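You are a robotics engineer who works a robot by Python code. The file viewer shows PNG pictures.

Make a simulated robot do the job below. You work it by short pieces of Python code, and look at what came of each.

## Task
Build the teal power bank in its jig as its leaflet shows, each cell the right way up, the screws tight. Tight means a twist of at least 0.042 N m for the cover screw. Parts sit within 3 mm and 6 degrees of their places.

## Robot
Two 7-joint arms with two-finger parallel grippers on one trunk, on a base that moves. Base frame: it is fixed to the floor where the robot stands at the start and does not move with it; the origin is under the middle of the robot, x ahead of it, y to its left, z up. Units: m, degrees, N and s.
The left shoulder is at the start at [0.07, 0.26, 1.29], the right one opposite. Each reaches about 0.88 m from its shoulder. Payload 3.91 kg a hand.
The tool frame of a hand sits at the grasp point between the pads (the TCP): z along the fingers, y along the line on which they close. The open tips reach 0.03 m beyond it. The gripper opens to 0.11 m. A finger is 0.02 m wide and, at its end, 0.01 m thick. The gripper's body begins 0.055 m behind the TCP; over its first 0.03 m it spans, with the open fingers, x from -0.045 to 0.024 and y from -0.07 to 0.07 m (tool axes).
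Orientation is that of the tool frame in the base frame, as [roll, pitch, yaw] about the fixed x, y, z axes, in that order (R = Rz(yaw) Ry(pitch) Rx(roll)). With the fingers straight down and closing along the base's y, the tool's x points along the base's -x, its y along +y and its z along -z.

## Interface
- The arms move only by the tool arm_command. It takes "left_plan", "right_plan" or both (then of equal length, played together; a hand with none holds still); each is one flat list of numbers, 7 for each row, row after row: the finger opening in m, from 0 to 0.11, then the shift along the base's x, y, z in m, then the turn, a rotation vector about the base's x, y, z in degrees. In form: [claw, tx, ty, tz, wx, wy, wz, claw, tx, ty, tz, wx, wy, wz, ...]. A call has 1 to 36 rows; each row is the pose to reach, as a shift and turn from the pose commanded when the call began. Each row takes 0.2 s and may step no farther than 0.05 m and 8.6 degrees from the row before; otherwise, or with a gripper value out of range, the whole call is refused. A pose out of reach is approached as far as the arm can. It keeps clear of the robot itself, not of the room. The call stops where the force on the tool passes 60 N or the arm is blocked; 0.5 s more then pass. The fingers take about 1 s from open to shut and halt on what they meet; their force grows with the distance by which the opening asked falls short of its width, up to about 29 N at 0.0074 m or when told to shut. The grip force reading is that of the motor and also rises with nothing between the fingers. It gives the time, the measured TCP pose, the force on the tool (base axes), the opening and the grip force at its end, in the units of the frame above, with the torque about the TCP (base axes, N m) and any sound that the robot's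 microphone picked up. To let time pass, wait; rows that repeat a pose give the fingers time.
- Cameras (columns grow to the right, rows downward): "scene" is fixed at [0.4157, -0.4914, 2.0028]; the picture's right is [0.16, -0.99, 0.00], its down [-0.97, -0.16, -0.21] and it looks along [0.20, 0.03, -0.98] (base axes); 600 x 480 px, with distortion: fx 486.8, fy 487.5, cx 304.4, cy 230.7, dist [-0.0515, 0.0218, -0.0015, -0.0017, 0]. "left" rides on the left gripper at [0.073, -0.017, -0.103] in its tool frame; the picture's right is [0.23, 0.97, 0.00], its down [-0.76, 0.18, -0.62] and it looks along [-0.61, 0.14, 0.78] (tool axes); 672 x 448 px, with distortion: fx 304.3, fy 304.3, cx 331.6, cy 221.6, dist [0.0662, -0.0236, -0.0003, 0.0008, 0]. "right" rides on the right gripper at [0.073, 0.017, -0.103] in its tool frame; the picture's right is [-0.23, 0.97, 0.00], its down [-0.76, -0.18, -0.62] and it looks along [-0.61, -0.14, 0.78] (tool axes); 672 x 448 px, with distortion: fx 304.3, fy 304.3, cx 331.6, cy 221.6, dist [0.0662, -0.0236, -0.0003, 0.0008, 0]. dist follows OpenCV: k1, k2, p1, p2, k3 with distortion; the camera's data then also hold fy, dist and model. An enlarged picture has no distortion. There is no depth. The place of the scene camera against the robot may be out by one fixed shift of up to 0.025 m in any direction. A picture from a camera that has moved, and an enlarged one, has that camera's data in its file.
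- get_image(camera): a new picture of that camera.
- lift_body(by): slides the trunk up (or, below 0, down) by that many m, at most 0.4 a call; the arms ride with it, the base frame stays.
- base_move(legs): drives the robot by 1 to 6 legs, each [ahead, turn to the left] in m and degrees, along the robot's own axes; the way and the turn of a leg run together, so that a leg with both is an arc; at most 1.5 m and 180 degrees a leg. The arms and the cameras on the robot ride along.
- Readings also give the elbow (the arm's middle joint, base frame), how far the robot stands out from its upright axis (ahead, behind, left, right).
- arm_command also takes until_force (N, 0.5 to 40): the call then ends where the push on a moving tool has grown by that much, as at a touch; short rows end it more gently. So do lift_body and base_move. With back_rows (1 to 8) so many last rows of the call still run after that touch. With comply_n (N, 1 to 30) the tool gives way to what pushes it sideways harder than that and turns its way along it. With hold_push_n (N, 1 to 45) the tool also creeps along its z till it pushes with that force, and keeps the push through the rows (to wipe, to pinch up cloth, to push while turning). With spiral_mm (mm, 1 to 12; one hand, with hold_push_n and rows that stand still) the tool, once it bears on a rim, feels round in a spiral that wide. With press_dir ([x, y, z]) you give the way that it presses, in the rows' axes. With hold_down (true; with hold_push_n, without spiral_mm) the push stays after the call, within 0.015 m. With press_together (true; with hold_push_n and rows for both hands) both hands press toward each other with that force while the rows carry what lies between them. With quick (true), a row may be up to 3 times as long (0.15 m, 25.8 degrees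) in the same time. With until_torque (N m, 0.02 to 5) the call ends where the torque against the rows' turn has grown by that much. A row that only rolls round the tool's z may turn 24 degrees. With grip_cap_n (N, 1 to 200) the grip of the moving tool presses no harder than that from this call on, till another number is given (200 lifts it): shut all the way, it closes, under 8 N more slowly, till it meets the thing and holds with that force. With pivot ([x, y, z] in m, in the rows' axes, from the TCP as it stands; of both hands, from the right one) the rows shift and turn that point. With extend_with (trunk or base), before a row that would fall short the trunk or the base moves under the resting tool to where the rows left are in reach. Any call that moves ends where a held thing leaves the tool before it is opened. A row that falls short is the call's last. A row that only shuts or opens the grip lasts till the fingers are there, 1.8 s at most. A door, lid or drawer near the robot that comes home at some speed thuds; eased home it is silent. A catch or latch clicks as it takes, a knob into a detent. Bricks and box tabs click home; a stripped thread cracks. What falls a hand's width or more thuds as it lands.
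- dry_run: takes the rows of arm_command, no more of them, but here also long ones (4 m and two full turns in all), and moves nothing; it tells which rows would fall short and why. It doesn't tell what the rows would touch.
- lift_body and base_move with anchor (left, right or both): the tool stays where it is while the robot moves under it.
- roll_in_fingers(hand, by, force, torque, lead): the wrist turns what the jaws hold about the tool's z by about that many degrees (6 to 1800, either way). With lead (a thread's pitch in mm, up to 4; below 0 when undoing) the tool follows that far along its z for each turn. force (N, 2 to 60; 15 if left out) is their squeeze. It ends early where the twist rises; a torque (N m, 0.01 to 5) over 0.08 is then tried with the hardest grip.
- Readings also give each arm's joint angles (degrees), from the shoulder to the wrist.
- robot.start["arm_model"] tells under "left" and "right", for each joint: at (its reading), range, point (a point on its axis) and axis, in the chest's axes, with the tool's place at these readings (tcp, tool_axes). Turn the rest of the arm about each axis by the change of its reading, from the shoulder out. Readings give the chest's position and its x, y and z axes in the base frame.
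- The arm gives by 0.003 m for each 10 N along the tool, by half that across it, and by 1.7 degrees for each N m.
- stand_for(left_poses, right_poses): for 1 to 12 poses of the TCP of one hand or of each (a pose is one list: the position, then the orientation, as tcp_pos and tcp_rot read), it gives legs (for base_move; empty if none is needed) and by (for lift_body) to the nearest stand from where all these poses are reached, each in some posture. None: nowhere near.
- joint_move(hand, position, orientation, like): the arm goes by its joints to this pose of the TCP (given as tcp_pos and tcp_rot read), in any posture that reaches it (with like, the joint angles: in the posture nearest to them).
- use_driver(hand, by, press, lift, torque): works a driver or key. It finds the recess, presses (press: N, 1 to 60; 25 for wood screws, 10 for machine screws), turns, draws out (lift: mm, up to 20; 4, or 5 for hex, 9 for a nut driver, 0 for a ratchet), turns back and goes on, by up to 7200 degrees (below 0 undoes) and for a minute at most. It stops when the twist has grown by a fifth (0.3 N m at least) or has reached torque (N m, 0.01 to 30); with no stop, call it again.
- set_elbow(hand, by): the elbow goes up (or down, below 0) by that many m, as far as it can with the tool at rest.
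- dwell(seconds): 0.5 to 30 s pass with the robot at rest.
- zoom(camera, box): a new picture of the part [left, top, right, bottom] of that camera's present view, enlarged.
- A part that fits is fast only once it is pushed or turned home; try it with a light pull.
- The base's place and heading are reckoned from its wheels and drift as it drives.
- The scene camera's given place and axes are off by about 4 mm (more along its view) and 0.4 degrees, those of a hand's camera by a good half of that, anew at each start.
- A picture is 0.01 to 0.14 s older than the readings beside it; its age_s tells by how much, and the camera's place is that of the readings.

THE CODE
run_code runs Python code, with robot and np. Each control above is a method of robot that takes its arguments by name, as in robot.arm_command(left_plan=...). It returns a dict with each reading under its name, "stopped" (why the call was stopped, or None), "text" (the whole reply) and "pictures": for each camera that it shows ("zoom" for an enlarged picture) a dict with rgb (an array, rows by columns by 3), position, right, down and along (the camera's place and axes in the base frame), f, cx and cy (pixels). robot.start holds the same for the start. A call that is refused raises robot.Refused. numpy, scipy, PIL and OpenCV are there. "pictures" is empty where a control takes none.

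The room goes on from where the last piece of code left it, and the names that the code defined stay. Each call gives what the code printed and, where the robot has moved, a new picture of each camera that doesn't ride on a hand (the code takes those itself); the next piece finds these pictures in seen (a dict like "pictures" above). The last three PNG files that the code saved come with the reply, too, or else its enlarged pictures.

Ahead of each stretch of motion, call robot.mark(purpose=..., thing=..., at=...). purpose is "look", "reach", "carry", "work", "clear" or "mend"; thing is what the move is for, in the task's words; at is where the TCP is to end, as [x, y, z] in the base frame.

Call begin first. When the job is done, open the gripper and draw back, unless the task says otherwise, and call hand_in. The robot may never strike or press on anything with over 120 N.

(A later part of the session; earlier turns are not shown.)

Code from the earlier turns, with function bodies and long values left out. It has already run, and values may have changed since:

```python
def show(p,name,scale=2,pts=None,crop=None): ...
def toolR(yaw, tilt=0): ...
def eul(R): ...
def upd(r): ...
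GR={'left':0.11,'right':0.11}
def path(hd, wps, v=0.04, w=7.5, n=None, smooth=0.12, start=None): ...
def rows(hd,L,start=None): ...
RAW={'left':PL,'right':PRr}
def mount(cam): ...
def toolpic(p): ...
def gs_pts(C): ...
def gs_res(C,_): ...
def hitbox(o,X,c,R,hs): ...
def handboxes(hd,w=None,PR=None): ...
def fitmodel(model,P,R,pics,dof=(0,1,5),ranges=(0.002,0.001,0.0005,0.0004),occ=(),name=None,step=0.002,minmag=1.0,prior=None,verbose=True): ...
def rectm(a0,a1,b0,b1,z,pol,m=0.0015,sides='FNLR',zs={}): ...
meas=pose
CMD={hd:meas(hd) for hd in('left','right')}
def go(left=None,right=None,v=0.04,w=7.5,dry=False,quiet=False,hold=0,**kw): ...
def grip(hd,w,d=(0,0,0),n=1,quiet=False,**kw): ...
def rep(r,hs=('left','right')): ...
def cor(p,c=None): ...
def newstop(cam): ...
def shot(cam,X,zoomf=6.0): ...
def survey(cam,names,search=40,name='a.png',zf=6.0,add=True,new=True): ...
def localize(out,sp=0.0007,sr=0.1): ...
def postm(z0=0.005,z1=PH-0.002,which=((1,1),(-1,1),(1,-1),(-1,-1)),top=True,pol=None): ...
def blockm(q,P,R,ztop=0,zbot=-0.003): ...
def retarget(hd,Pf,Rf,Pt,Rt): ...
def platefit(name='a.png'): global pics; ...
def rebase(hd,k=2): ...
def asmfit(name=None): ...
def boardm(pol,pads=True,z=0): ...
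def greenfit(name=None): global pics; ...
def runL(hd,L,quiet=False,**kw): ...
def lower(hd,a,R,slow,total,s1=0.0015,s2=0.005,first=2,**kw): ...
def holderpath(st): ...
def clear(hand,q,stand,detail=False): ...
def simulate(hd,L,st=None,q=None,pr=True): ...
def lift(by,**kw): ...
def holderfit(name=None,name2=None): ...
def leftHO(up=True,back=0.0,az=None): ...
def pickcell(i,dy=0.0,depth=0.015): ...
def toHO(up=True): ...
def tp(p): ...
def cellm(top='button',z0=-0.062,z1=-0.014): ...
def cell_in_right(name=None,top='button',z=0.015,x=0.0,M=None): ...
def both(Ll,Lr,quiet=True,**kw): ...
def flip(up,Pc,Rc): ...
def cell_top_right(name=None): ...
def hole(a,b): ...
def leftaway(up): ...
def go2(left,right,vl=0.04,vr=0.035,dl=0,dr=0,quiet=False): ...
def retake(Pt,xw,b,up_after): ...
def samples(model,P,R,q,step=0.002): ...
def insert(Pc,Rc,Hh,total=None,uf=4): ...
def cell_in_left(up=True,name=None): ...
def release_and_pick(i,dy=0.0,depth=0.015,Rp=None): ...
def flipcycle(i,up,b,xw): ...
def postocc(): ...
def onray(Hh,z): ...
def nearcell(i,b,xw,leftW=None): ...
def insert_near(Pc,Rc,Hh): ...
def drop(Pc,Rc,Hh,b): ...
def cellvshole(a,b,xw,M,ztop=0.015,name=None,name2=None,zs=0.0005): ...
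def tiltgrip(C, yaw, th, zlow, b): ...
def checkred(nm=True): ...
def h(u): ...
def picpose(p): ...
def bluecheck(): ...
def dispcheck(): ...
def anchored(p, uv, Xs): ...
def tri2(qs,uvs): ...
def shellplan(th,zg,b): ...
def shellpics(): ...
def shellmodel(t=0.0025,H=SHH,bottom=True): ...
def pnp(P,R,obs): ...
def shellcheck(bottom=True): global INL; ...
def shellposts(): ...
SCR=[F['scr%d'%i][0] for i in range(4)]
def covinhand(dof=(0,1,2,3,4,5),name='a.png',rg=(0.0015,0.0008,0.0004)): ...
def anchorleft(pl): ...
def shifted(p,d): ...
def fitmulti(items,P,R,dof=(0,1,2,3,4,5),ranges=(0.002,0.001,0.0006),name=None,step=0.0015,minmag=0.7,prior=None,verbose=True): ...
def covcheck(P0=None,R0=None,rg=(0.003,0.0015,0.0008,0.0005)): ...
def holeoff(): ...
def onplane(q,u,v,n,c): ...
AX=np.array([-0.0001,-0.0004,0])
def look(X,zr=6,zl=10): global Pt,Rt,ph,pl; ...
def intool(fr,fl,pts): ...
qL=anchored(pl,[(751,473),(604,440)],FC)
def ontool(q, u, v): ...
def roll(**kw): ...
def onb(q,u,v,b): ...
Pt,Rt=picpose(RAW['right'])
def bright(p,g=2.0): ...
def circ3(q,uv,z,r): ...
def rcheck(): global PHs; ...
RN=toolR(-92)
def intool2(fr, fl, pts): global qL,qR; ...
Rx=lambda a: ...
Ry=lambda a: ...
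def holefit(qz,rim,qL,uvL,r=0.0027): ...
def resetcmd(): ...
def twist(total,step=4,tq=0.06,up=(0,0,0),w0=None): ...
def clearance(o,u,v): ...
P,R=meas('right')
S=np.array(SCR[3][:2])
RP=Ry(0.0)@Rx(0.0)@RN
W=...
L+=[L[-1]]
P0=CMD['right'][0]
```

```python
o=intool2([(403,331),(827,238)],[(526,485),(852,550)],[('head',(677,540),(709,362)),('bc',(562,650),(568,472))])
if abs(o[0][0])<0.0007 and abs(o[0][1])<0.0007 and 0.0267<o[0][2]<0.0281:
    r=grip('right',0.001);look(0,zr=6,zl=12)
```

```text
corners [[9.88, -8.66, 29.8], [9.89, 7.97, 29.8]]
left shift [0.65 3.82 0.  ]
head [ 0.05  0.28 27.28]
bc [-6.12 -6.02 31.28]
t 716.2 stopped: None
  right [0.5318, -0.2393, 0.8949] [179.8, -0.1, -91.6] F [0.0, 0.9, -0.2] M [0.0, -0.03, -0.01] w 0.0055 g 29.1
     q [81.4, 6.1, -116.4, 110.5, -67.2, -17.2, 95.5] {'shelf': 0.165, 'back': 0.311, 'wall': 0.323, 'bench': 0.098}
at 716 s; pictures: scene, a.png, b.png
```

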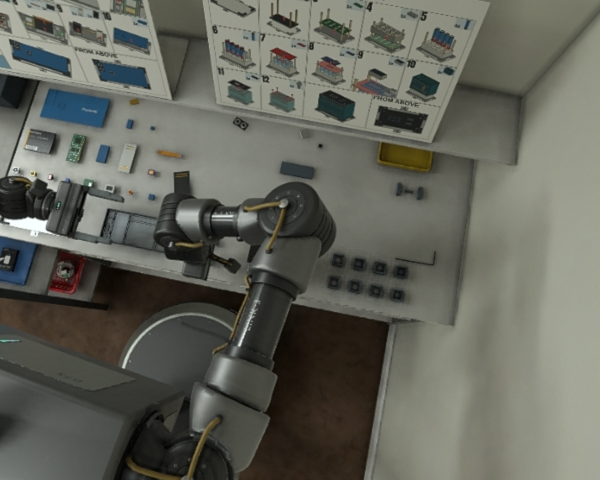

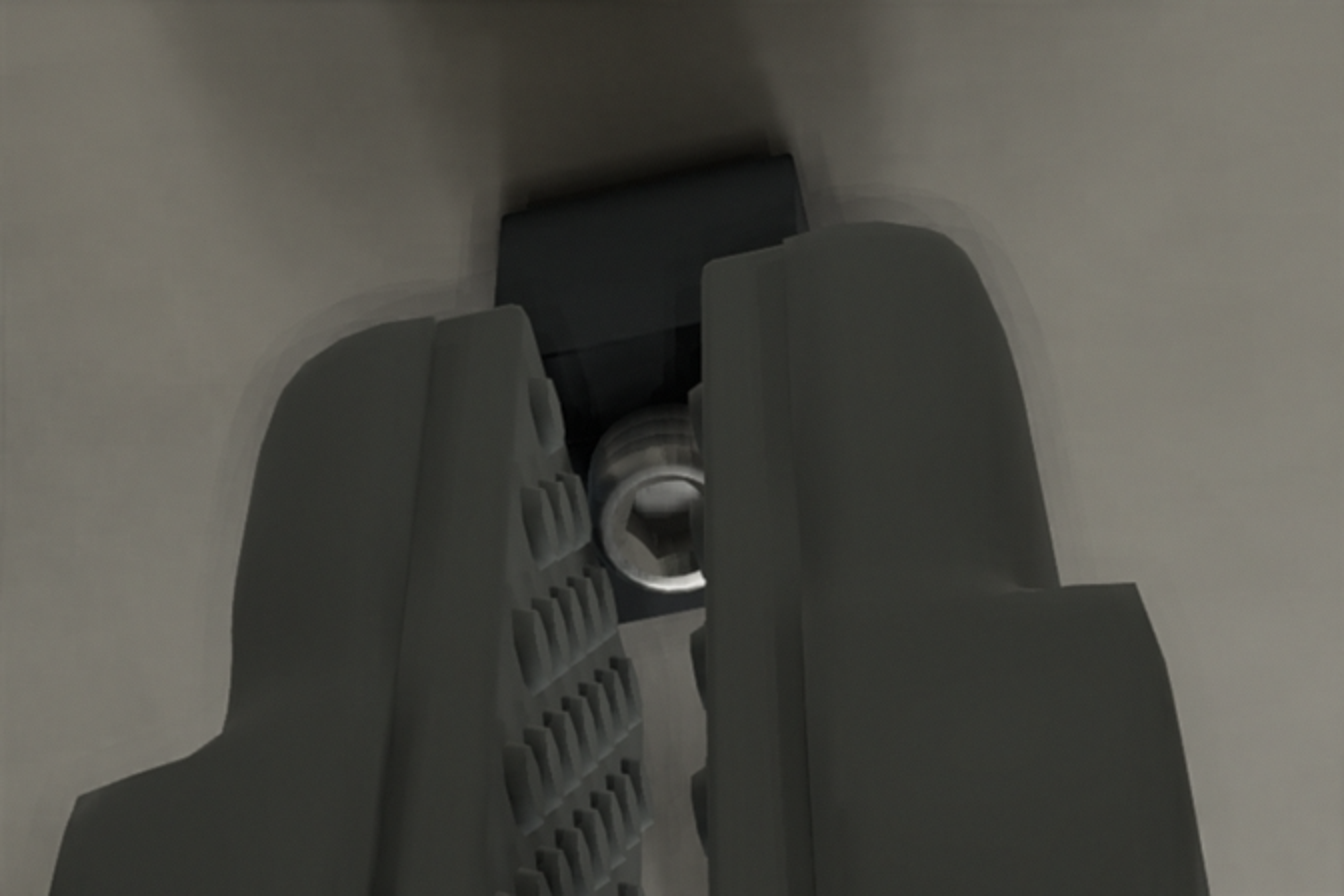

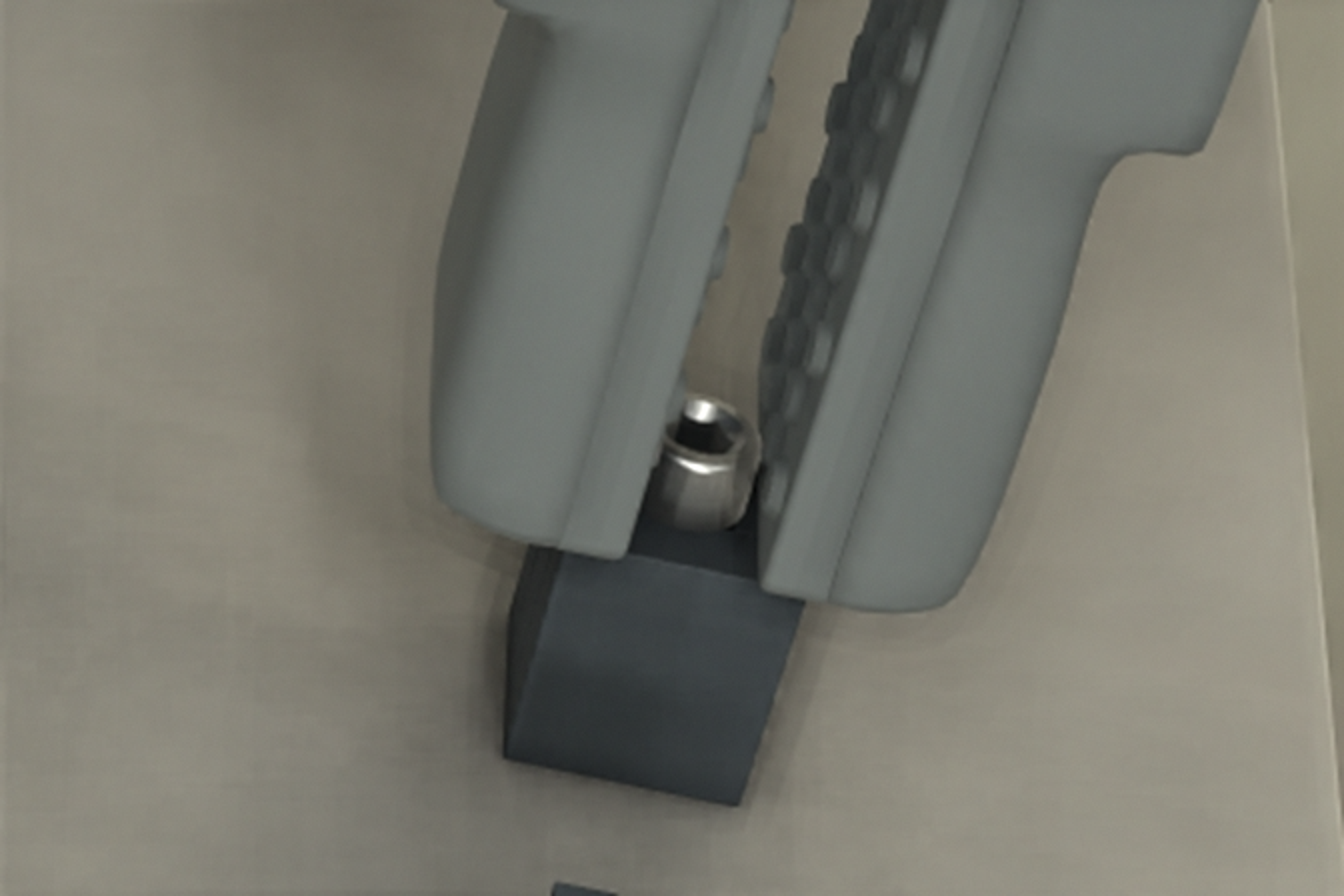

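```python
P0=CMD['right'][0];Hc=np.array([0.5398,-0.3445,0.9955])
robot.mark(purpose='carry',thing='cover screw',at=[0.5407,-0.3455,0.987])
L=[(P0+[0,0,dz],RP,0.001) for dz in (0.003,0.009,0.02)]
W=[(P0+[0,-0.003,0.055],RP,0.001),((0.535,-0.285,1.003),RP,0.001),(Hc+[0,0.006,0.011],RP,0.001),(Hc,RP,0.001)]
L+=path('right',W,0.035,start=L[-1][:2]);L+=[L[-1]]
for p_,R_,g_ in L: print(p_.round(4))
runL('right',L)
look(0,zr=6,zl=14);print(Pt,eul(Rt))
pz=shot('right',Pt+Rt@[0.002,0,0.035],14);im=dict(pz);im['rgb']=bright(pz,2.5);show(im,'c.png',2)
```

```text
[ 0.5312 -0.2386  0.8983]
[ 0.5312 -0.2386  0.9043]
[ 0.5312 -0.2386  0.9153]
[ 0.5312 -0.2393  0.9238]
[ 0.5316 -0.245   0.9477]
[ 0.533  -0.2624  0.9756]
[ 0.5351 -0.2863  0.9973]
[ 0.5378 -0.317   1.0047]
[ 0.5397 -0.34    1.0021]
[ 0.5398 -0.3445  0.9955]
[ 0.5398 -0.3445  0.9955]
right meas-cmd [ 2.9  -0.6   0.6  -0.09  0.2   0.4 ]
t 718.6 stopped: None
  right [0.5427, -0.3451, 0.9961] [179.8, -0.1, -91.6] F [0.0, 0.6, 0.6] M [-0.01, 0.01, 0.04] w 0.0055 g 29.3
     q [97.9, 23.5, -116.0, 126.0, -67.3, -7.1, 91.9] {'shelf': 0.18, 'back': 0.326, 'wall': 0.214, 'bench': 0.199}
[ 0.5416 -0.3446  0.9948] [np.float64(179.9553682139546), np.float64(-0.0340702129405123), np.float64(-91.57707725741444)]
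at 719 s; pictures: scene, a.png, b.png, c.png
```

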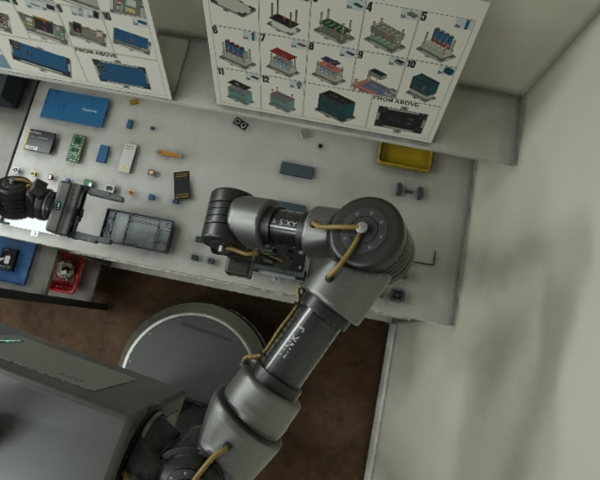

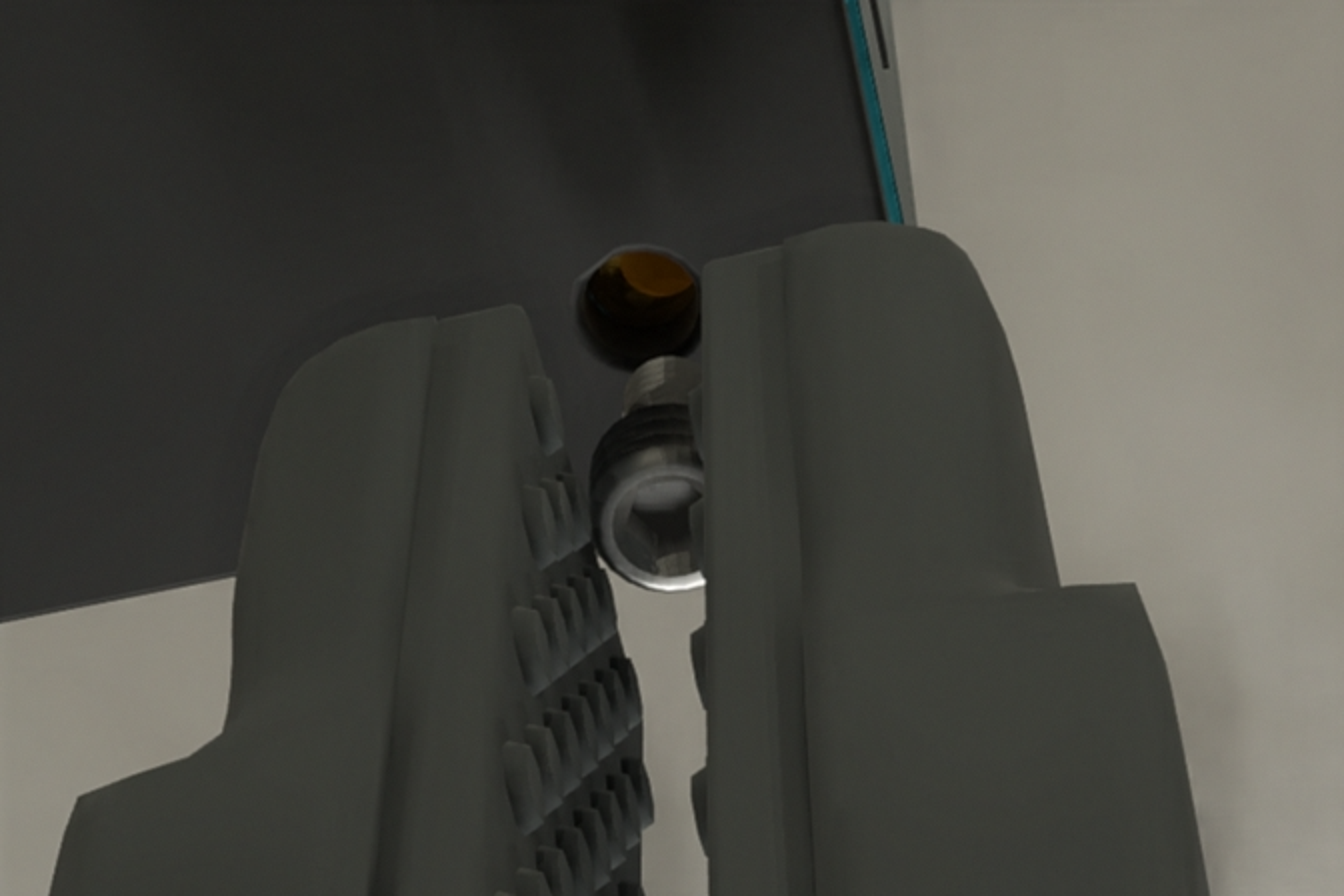

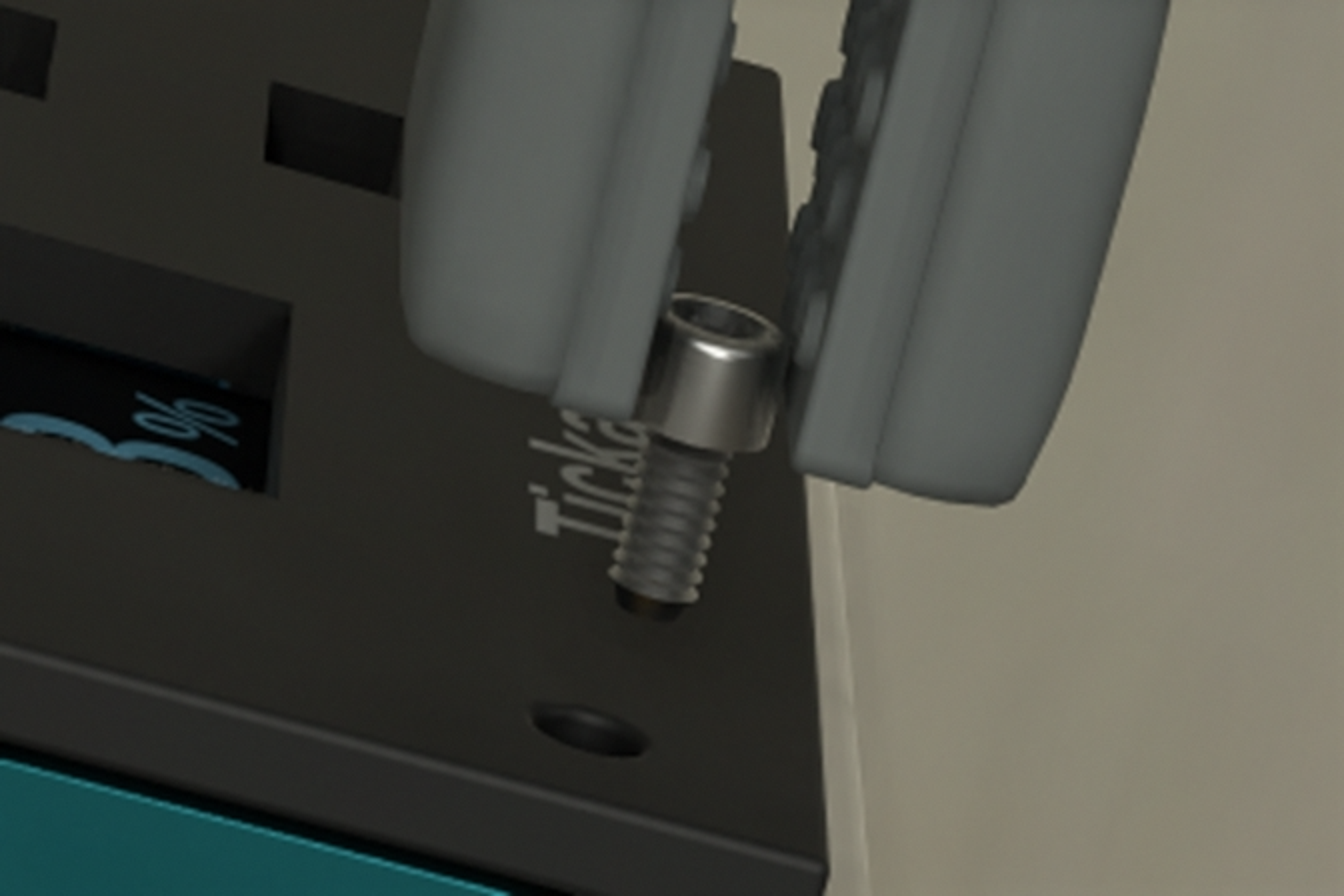

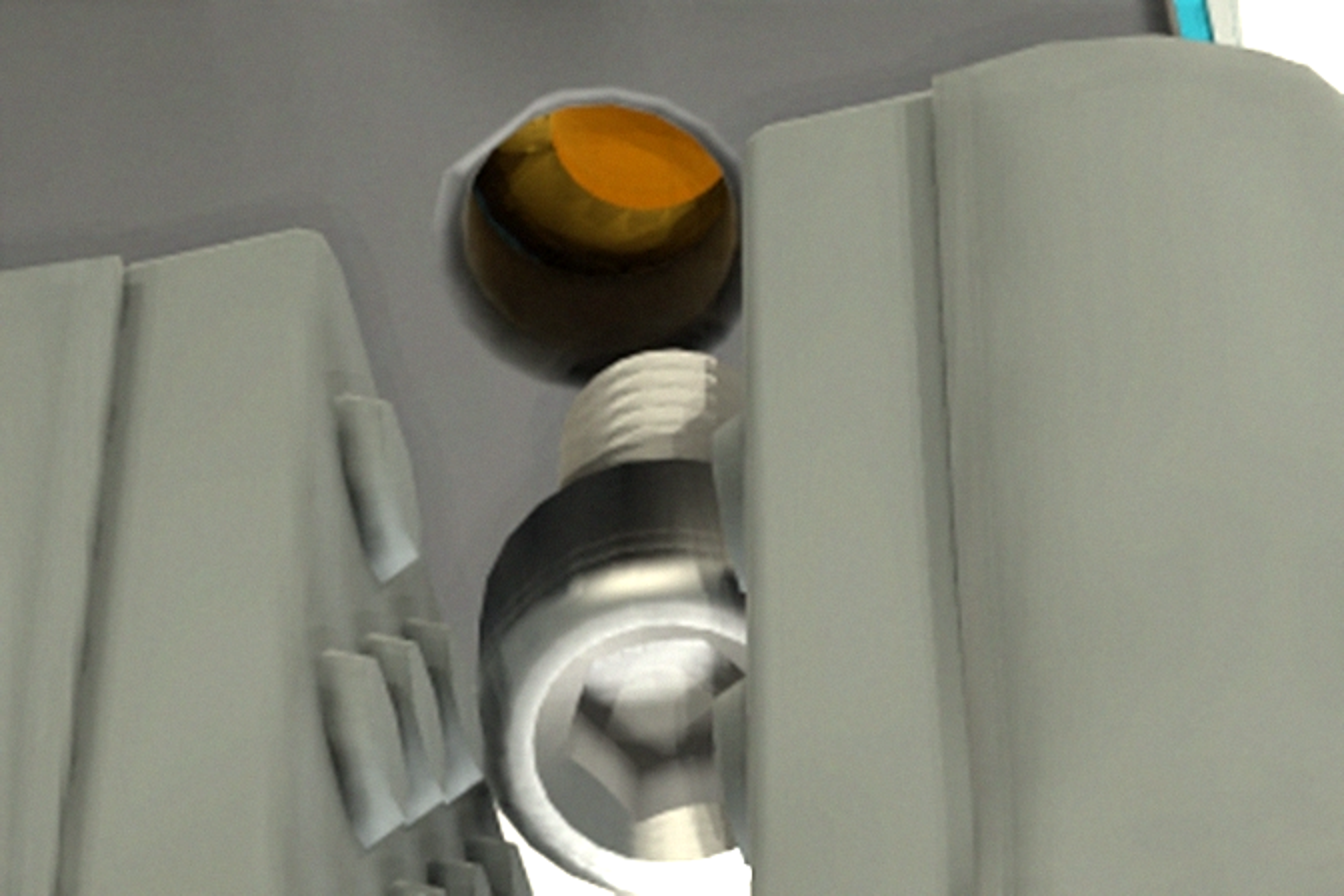

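```python
o=intool2([(521,304),(703,263)],[(632,420),(793,466)],[('head',(674,527),(718,319)),('tip',(670,392),(651,604))])
qz=cor(pz)
Hh=holefit(qz,[(436,215),(450,170),(520,112),(590,88),(680,112),(730,158)],qL,(590,731),r=0.0029)
print(Hh,(Rt.T@(Hh-Pt)-AX)*1e3)
B=circ3(qz,[(h(u),h(v)) for u,v in [(551,115),(558,155),(590,192),(640,209),(690,202),(722,178)]],Hh[2]-0.004,0.00172);print('bore',(Rt.T@(B-Pt)-AX)*1e3)
tipw=Pt+Rt@(o[1]+AX);print('tip',tipw,'move',(Hh-tipw)*1e3,(B-tipw)*1e3,'axis',(Rt@(o[1]-o[0]))*1e3)
```

```text
corners [[9.93, -3.96, 29.8], [9.98, 3.18, 29.8]]
left shift [2.64 9.03 0.  ]
head [ 0.34  0.04 27.87]
tip [ 0.27  0.03 39.29]
res [ 0.12  0.12 -0.07  0.02 -0.04 -0.05 -0.11 -0.03]
[ 0.543  -0.3461  0.9496] [ 1.4502 -1.0777 45.2353]
bore [ 1.4996 -0.2143 49.236 ]
tip [ 0.542  -0.3448  0.9556] move [ 1.0713 -1.2116 -5.9456] [ 0.2038 -1.2395 -9.9456] axis [  0.0051   0.0616 -11.4212]
at 719 s; pictures: none, as the robot has not moved
```

```python
P0=CMD['right'][0]
go(right=[(P0+np.array([0.0002,-0.0012,-0.0039]),RP,0.001)],v=0.01,hold=1)
look(0,zr=6,zl=14);print(Pt,eul(Rt))
pz=shot('right',Pt+Rt@[0.002,0,0.035],14);im=dict(pz);im['rgb']=bright(pz,2.5);show(im,'c.png',2)
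```

```text
right meas-cmd [ 2.7  -0.5   1.1  -0.09  0.2   0.4 ]
t 719.1 stopped: None
  right [0.5427, -0.3462, 0.9927] [179.8, -0.1, -91.6] F [0.5, -0.2, -0.3] M [-0.02, 0.05, 0.0] w 0.0055 g 29.2
     q [97.3, 23.6, -116.2, 125.6, -67.2, -7.6, 91.4] {'shelf': 0.179, 'back': 0.325, 'wall': 0.212, 'bench': 0.195}
[ 0.541  -0.3473  0.9923] [np.float64(-179.91800999768017), np.float64(-0.04514881454610687), np.float64(-91.60246754162443)]
at 719 s; pictures: scene, a.png, b.png, c.png
```

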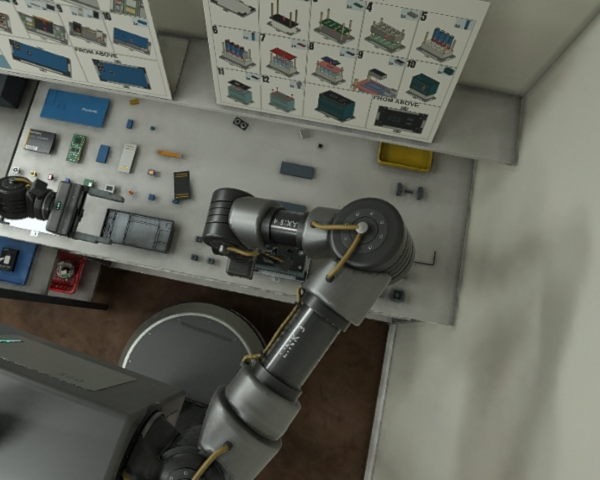

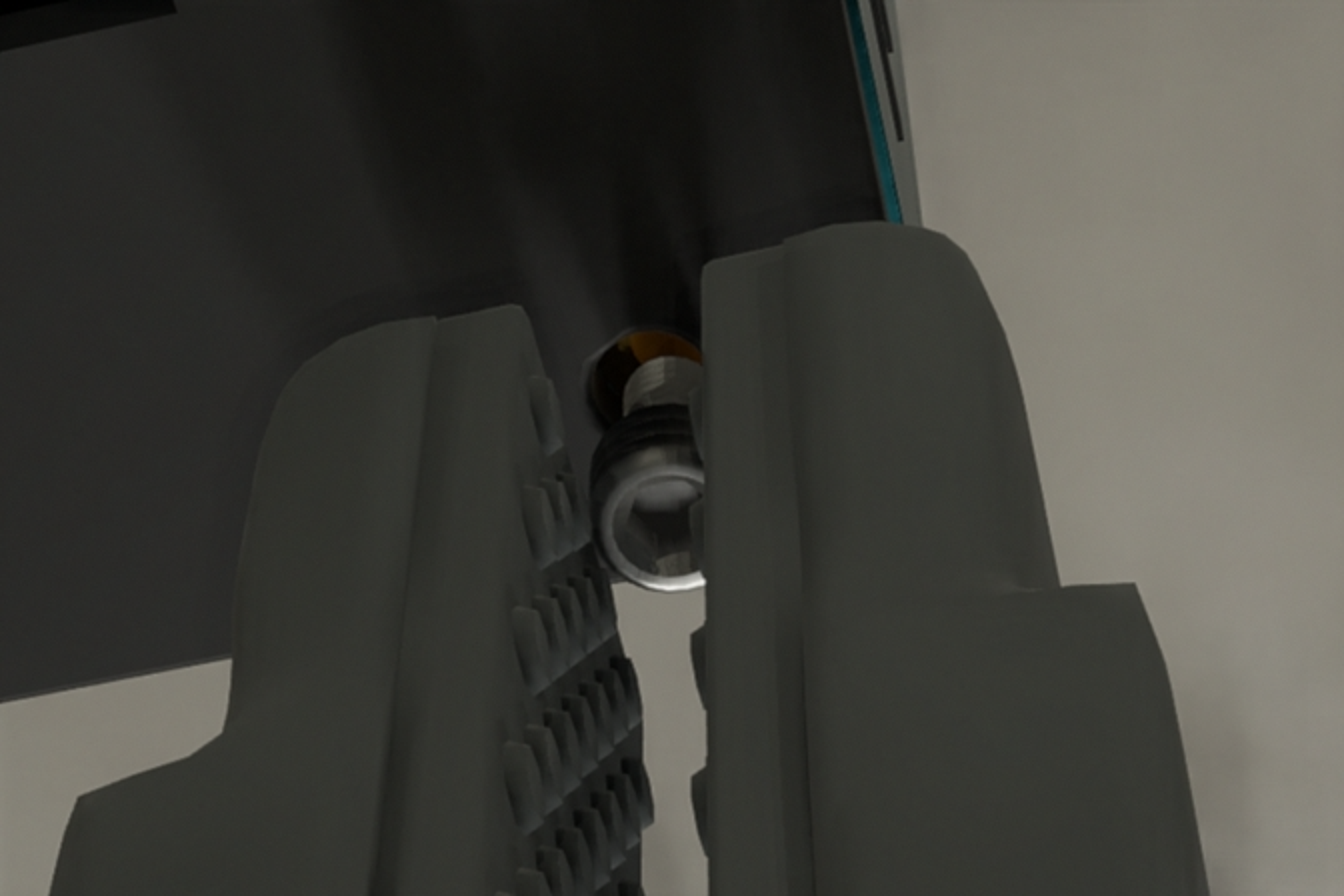

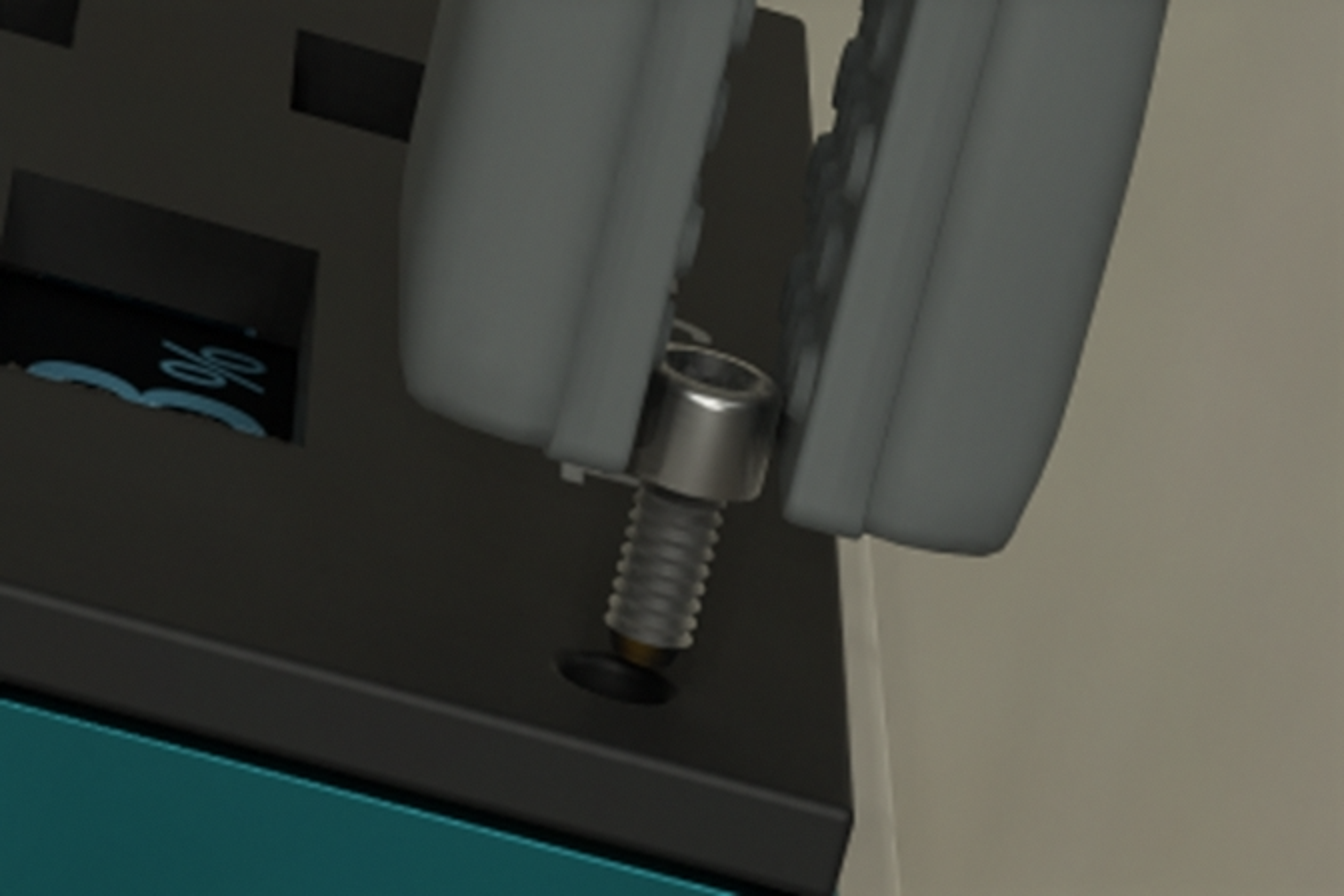

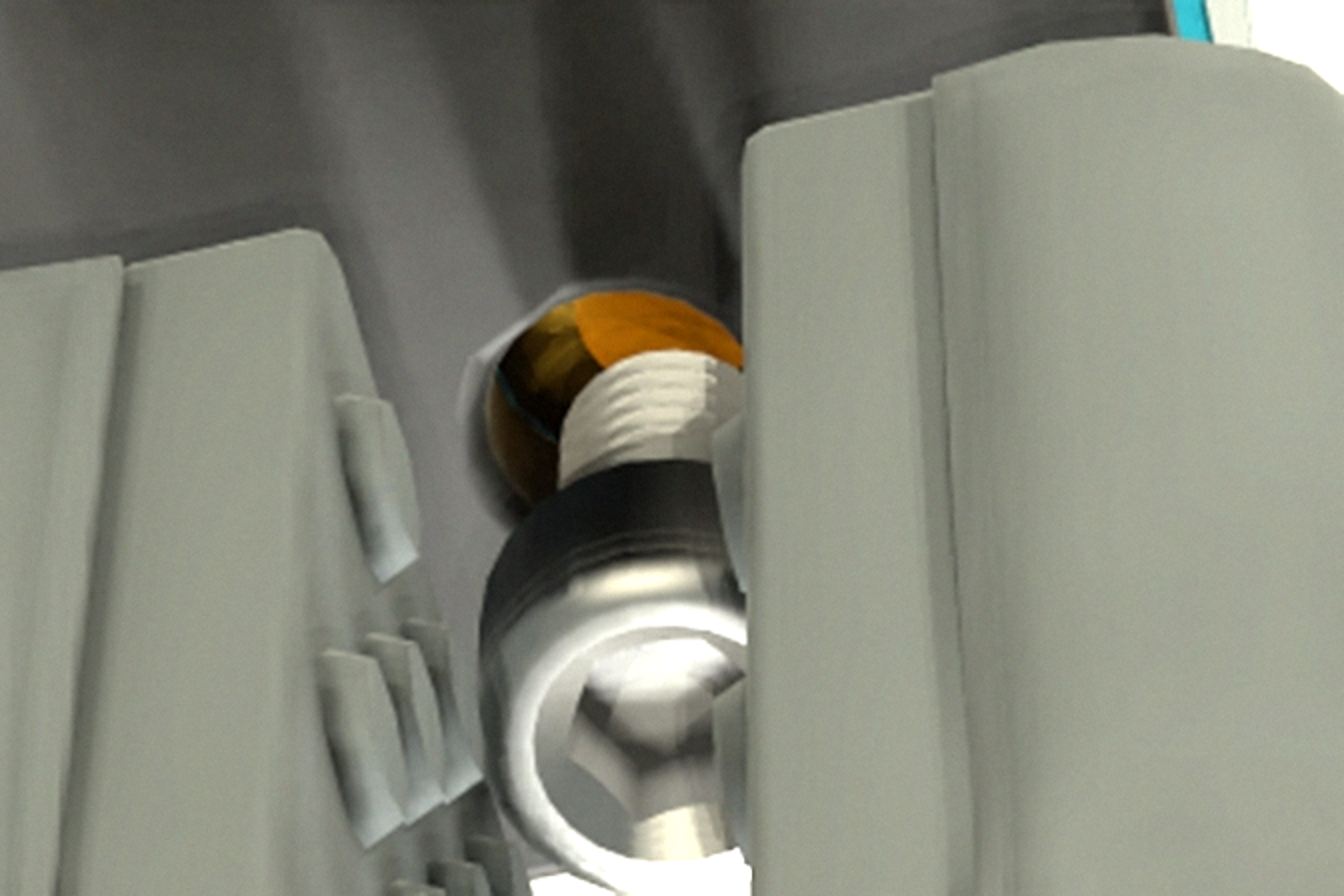

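```python
o=intool2([(521,304),(703,263)],[(626,473),(785,518)],[('head',(674,527),(712,371)),('tip',(670,392),(646,653))])
qz=cor(pz)
Hh=holefit(qz,[(458,410),(470,360),(545,302),(610,278),(690,297)],qL,(616,678),r=0.0029)
B=circ3(qz,[(h(u),h(v)) for u,v in [(575,303),(580,335),(600,368)]],Hh[2]-0.004,0.00172)
tipw=Pt+Rt@(o[1]+AX);print('move to hole',(Hh-tipw)*1e3,'to post',(Hh-tipw)*1e3+[-0.87,-0.03,-4])
```

```text
corners [[9.93, -3.96, 29.8], [9.98, 3.18, 29.8]]
left shift [1.05 0.39 0.  ]
head [ 0.31  0.05 27.93]
tip [ 0.28  0.06 39.27]
res [ 0.12  0.17 -0.07  0.03 -0.1  -0.12 -0.04]
move to hole [ 0.9837  0.2697 -1.2045] to post [ 0.1137  0.2397 -5.2045]
at 719 s; pictures: none, as the robot has not moved
```

```python
P0=CMD['right'][0]
r=lower('right',P0+[0.0003,0.0002,-0.0004],RP,0.007,0.007,s1=0.001,first=1,until_force=2.5)
look(0,zr=6,zl=14);print(Pt,eul(Rt),CMD['right'][0])
```

```text
t 721.1 stopped: stopped in row 8 (right hand): the force on the tool changed by as much as was asked; the commanded pose now lies on the row's line, as far along as the tool got
  right [0.5416, -0.3462, 0.9868] [179.9, -0.2, -91.7] F [0.1, -0.2, -0.5] M [0.0, 0.01, -0.07] w 0.0049 g 29.4
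     q [96.6, 23.3, -116.4, 125.2, -67.1, -8.3, 91.4] {'shelf': 0.179, 'back': 0.325, 'wall': 0.214, 'bench': 0.19}
[ 0.5403 -0.3463  0.9862] [np.float64(179.8972835732245), np.float64(-0.09622150179795702), np.float64(-91.67785152569297)] [ 0.5403 -0.3455  0.9868]
at 721 s; pictures: scene, a.png, b.png
```

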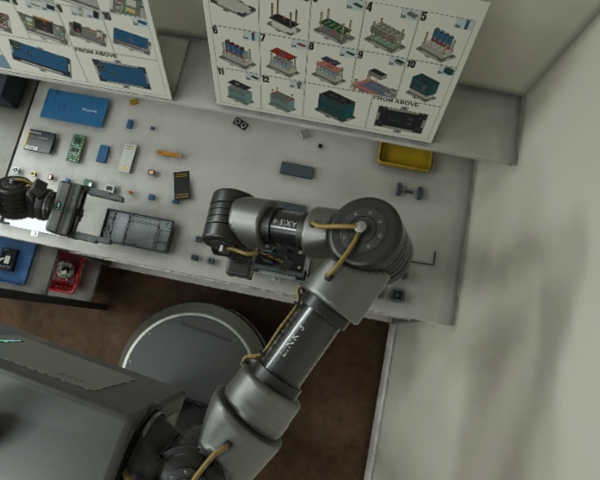

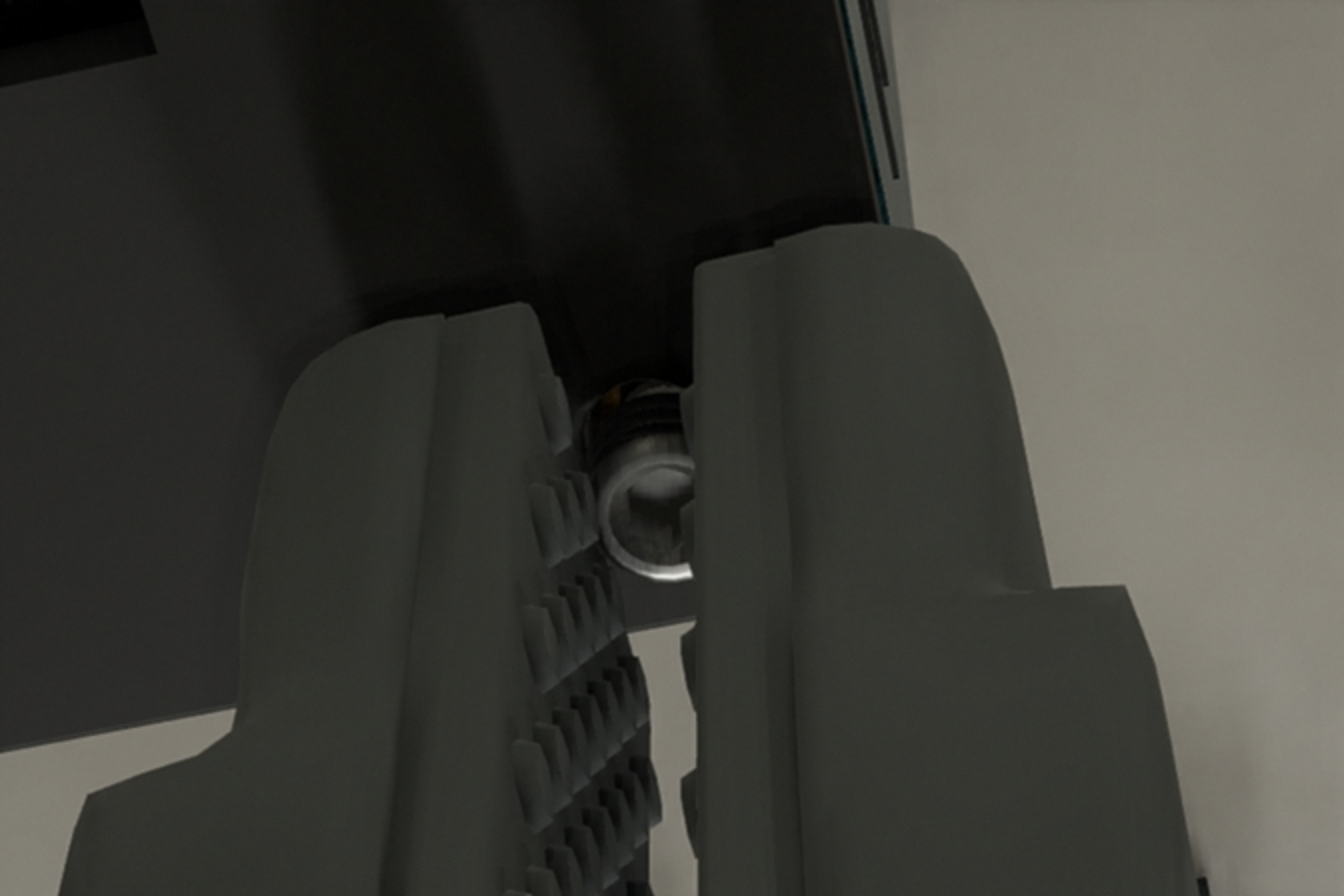

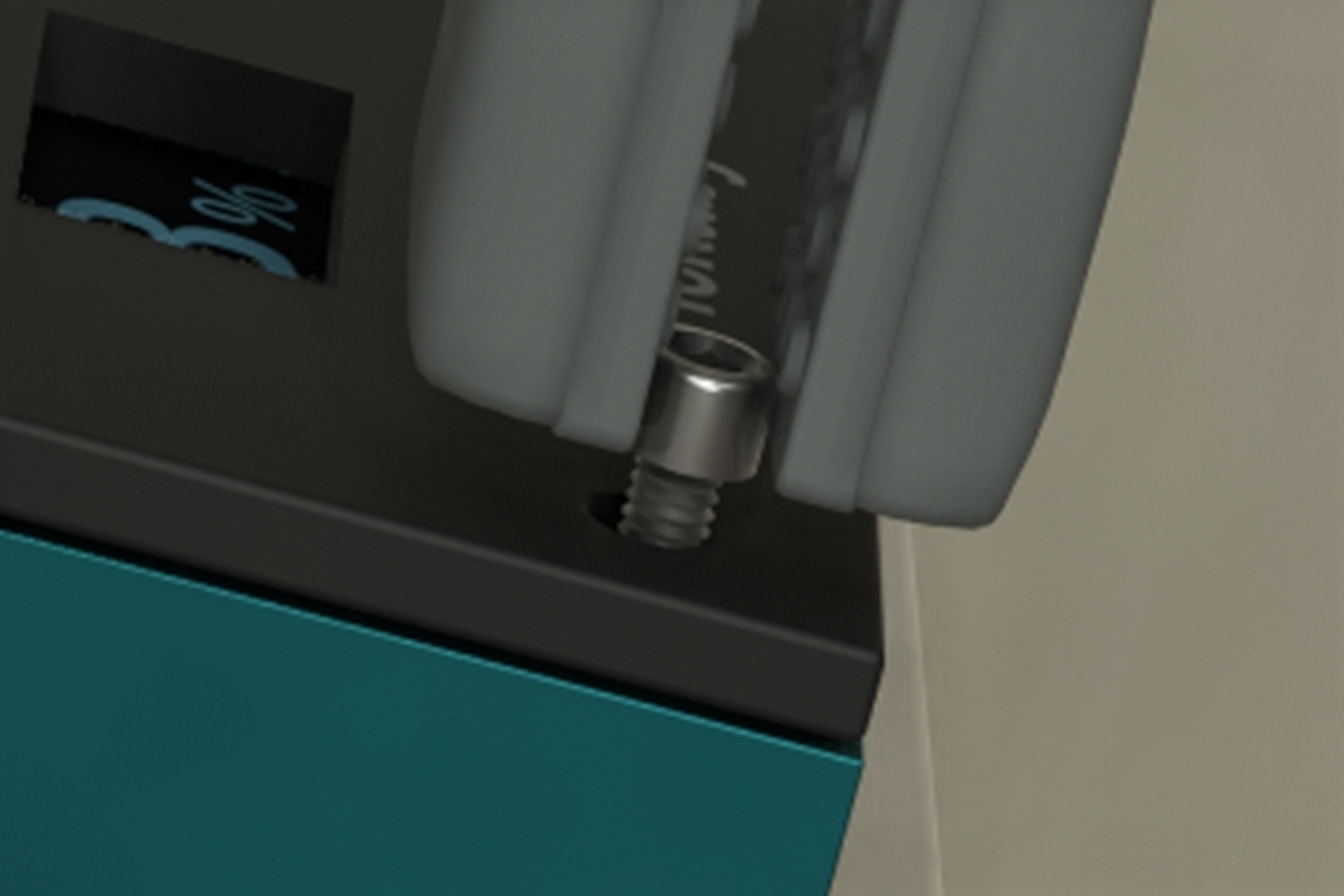

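```python
o=intool2([(526,302),(696,265)],[(629,451),(777,494)],[('head',(672,517),(711,352))]);clearance(o,650,520)
```

```text
corners [[9.96, -3.76, 29.8], [9.96, 2.91, 29.8]]
left shift [1.23 3.92 0.  ]
head [ 0.63  0.09 28.16]
head over cover 7.12 tips over cover 5.48
at 721 s; pictures: none, as the robot has not moved
```

```python
robot.mark(purpose='work',thing='cover screw',at=[0.541,-0.3467,0.983])
r=upd(robot.arm_command(right_plan=[0.012,0,-0.0005,-0.0004,0,0,0]))
r=roll(by=1100,lead=0.6,torque=0.06)
look(0,zr=6,zl=14);print(Pt,eul(Rt))
```

```text
t 783.7 stopped: None
  right [0.5405, -0.3446, 0.9836] [-179.4, -0.2, -112.2] F [-0.9, 0.1, 0.2] M [0.04, 0.02, -0.03] w 0.0121 g 0.0
     q [86.1, 26.4, -99.6, 125.7, -83.2, -9.9, 112.2] {'shelf': 0.18, 'back': 0.326, 'wall': 0.199, 'bench': 0.187}
  > fingers rolled: 1100.0
  > strokes: 7
chest position: [0.1733, -0.1105, 1.3133] ['fingers rolled: 1100.0', 'strokes: 7']
[ 0.5408 -0.3458  0.9841] [np.float64(-179.4207304746669), np.float64(-0.18246424548400034), np.float64(-112.24053643224522)]
at 784 s; pictures: scene, a.png, b.png
```

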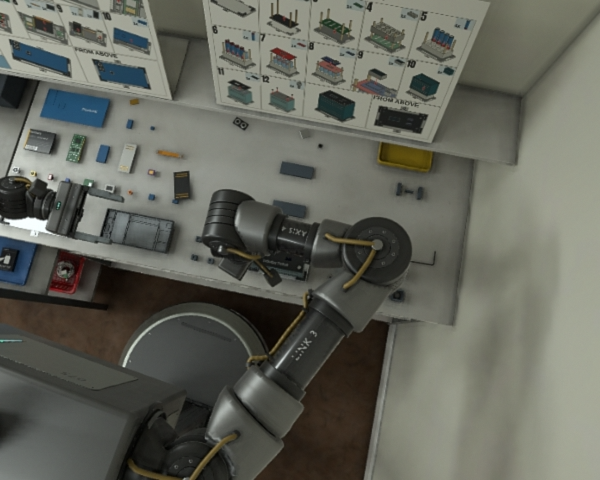

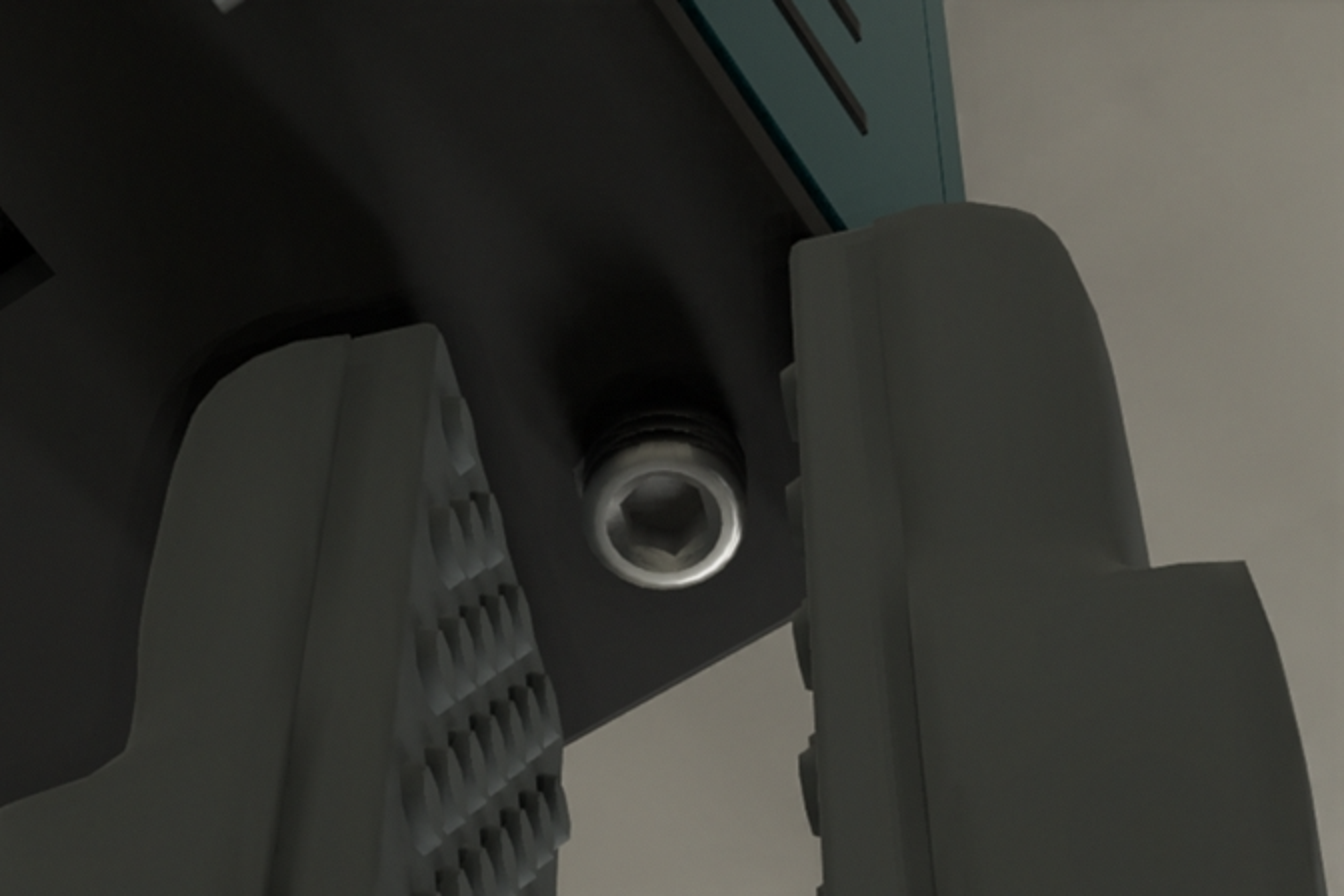

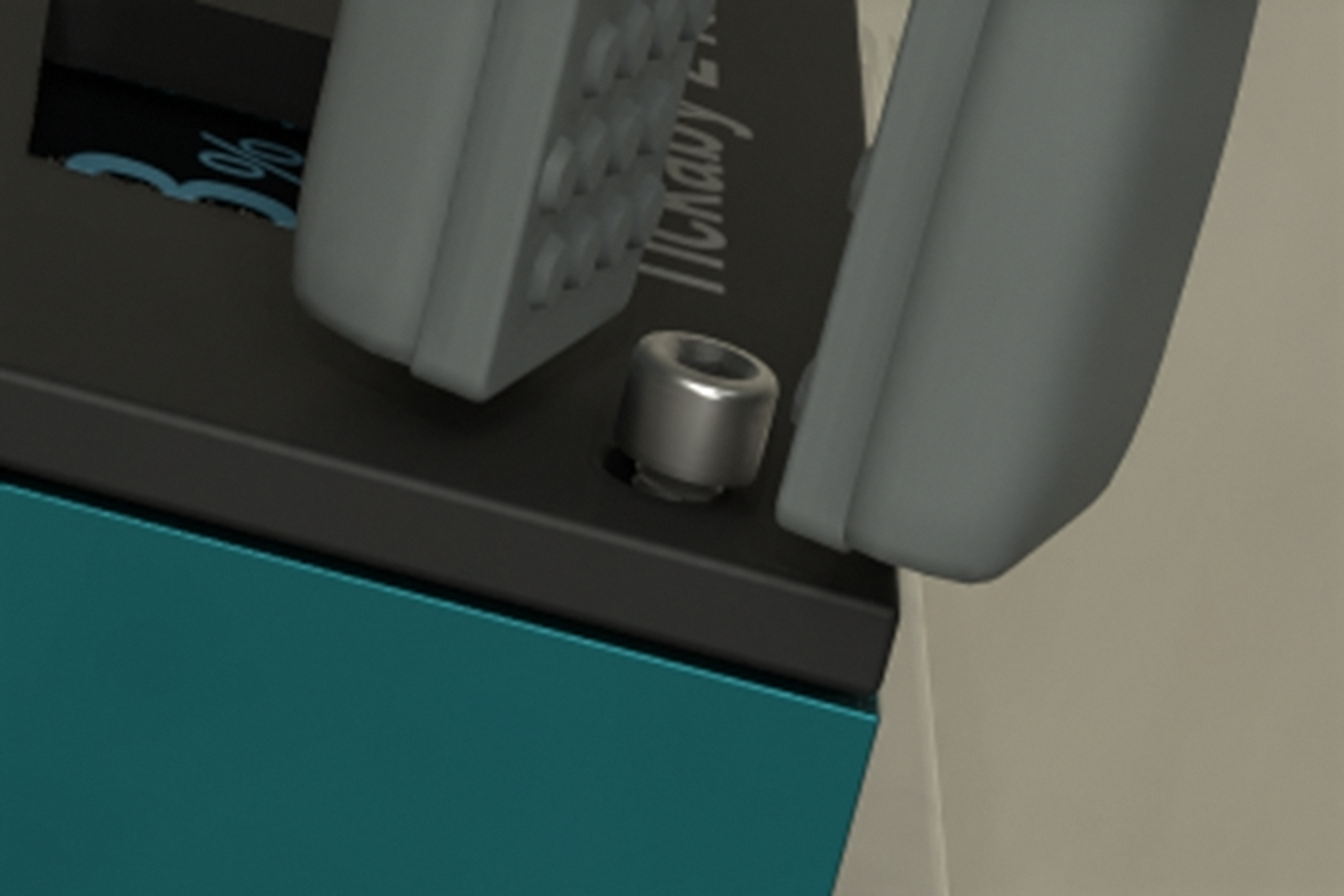

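```python
o=intool2([(437,324),(791,246)],[(483,403),(777,521)],[('head',(667,523),(714,359))]);clearance(o,665,474)
```

```text
corners [[9.86, -7.31, 29.8], [9.89, 6.58, 29.8]]
left shift [2.38 2.41 0.  ]
head [ 0.52 -0.19 27.9 ]
head over cover 4.93 tips over cover 3.03
at 784 s; pictures: none, as the robot has not moved
```

```python
r=roll(by=850,lead=0.45,torque=0.06,force=30)
look(0,zr=6,zl=14);print(Pt,eul(Rt))
```

```text
t 854.4 stopped: None
  right [0.5408, -0.3452, 0.9839] [-179.6, -0.8, -72.9] F [-1.2, -0.4, -0.4] M [0.01, -0.01, 0.0] w 0.0117 g 0.0
     q [86.0, 26.4, -99.4, 125.6, -83.4, -10.1, 72.8] {'shelf': 0.179, 'back': 0.325, 'wall': 0.199, 'bench': 0.187}
  > fingers rolled: 840.0
  > strokes: 8
chest position: [0.1732, -0.1107, 1.313] ['fingers rolled: 840.0', 'strokes: 8']
[ 0.5398 -0.3437  0.9843] [np.float64(-179.4896886404476), np.float64(-0.6170374148850519), np.float64(-72.93121825800672)]
at 854 s; pictures: scene, a.png, b.png
```

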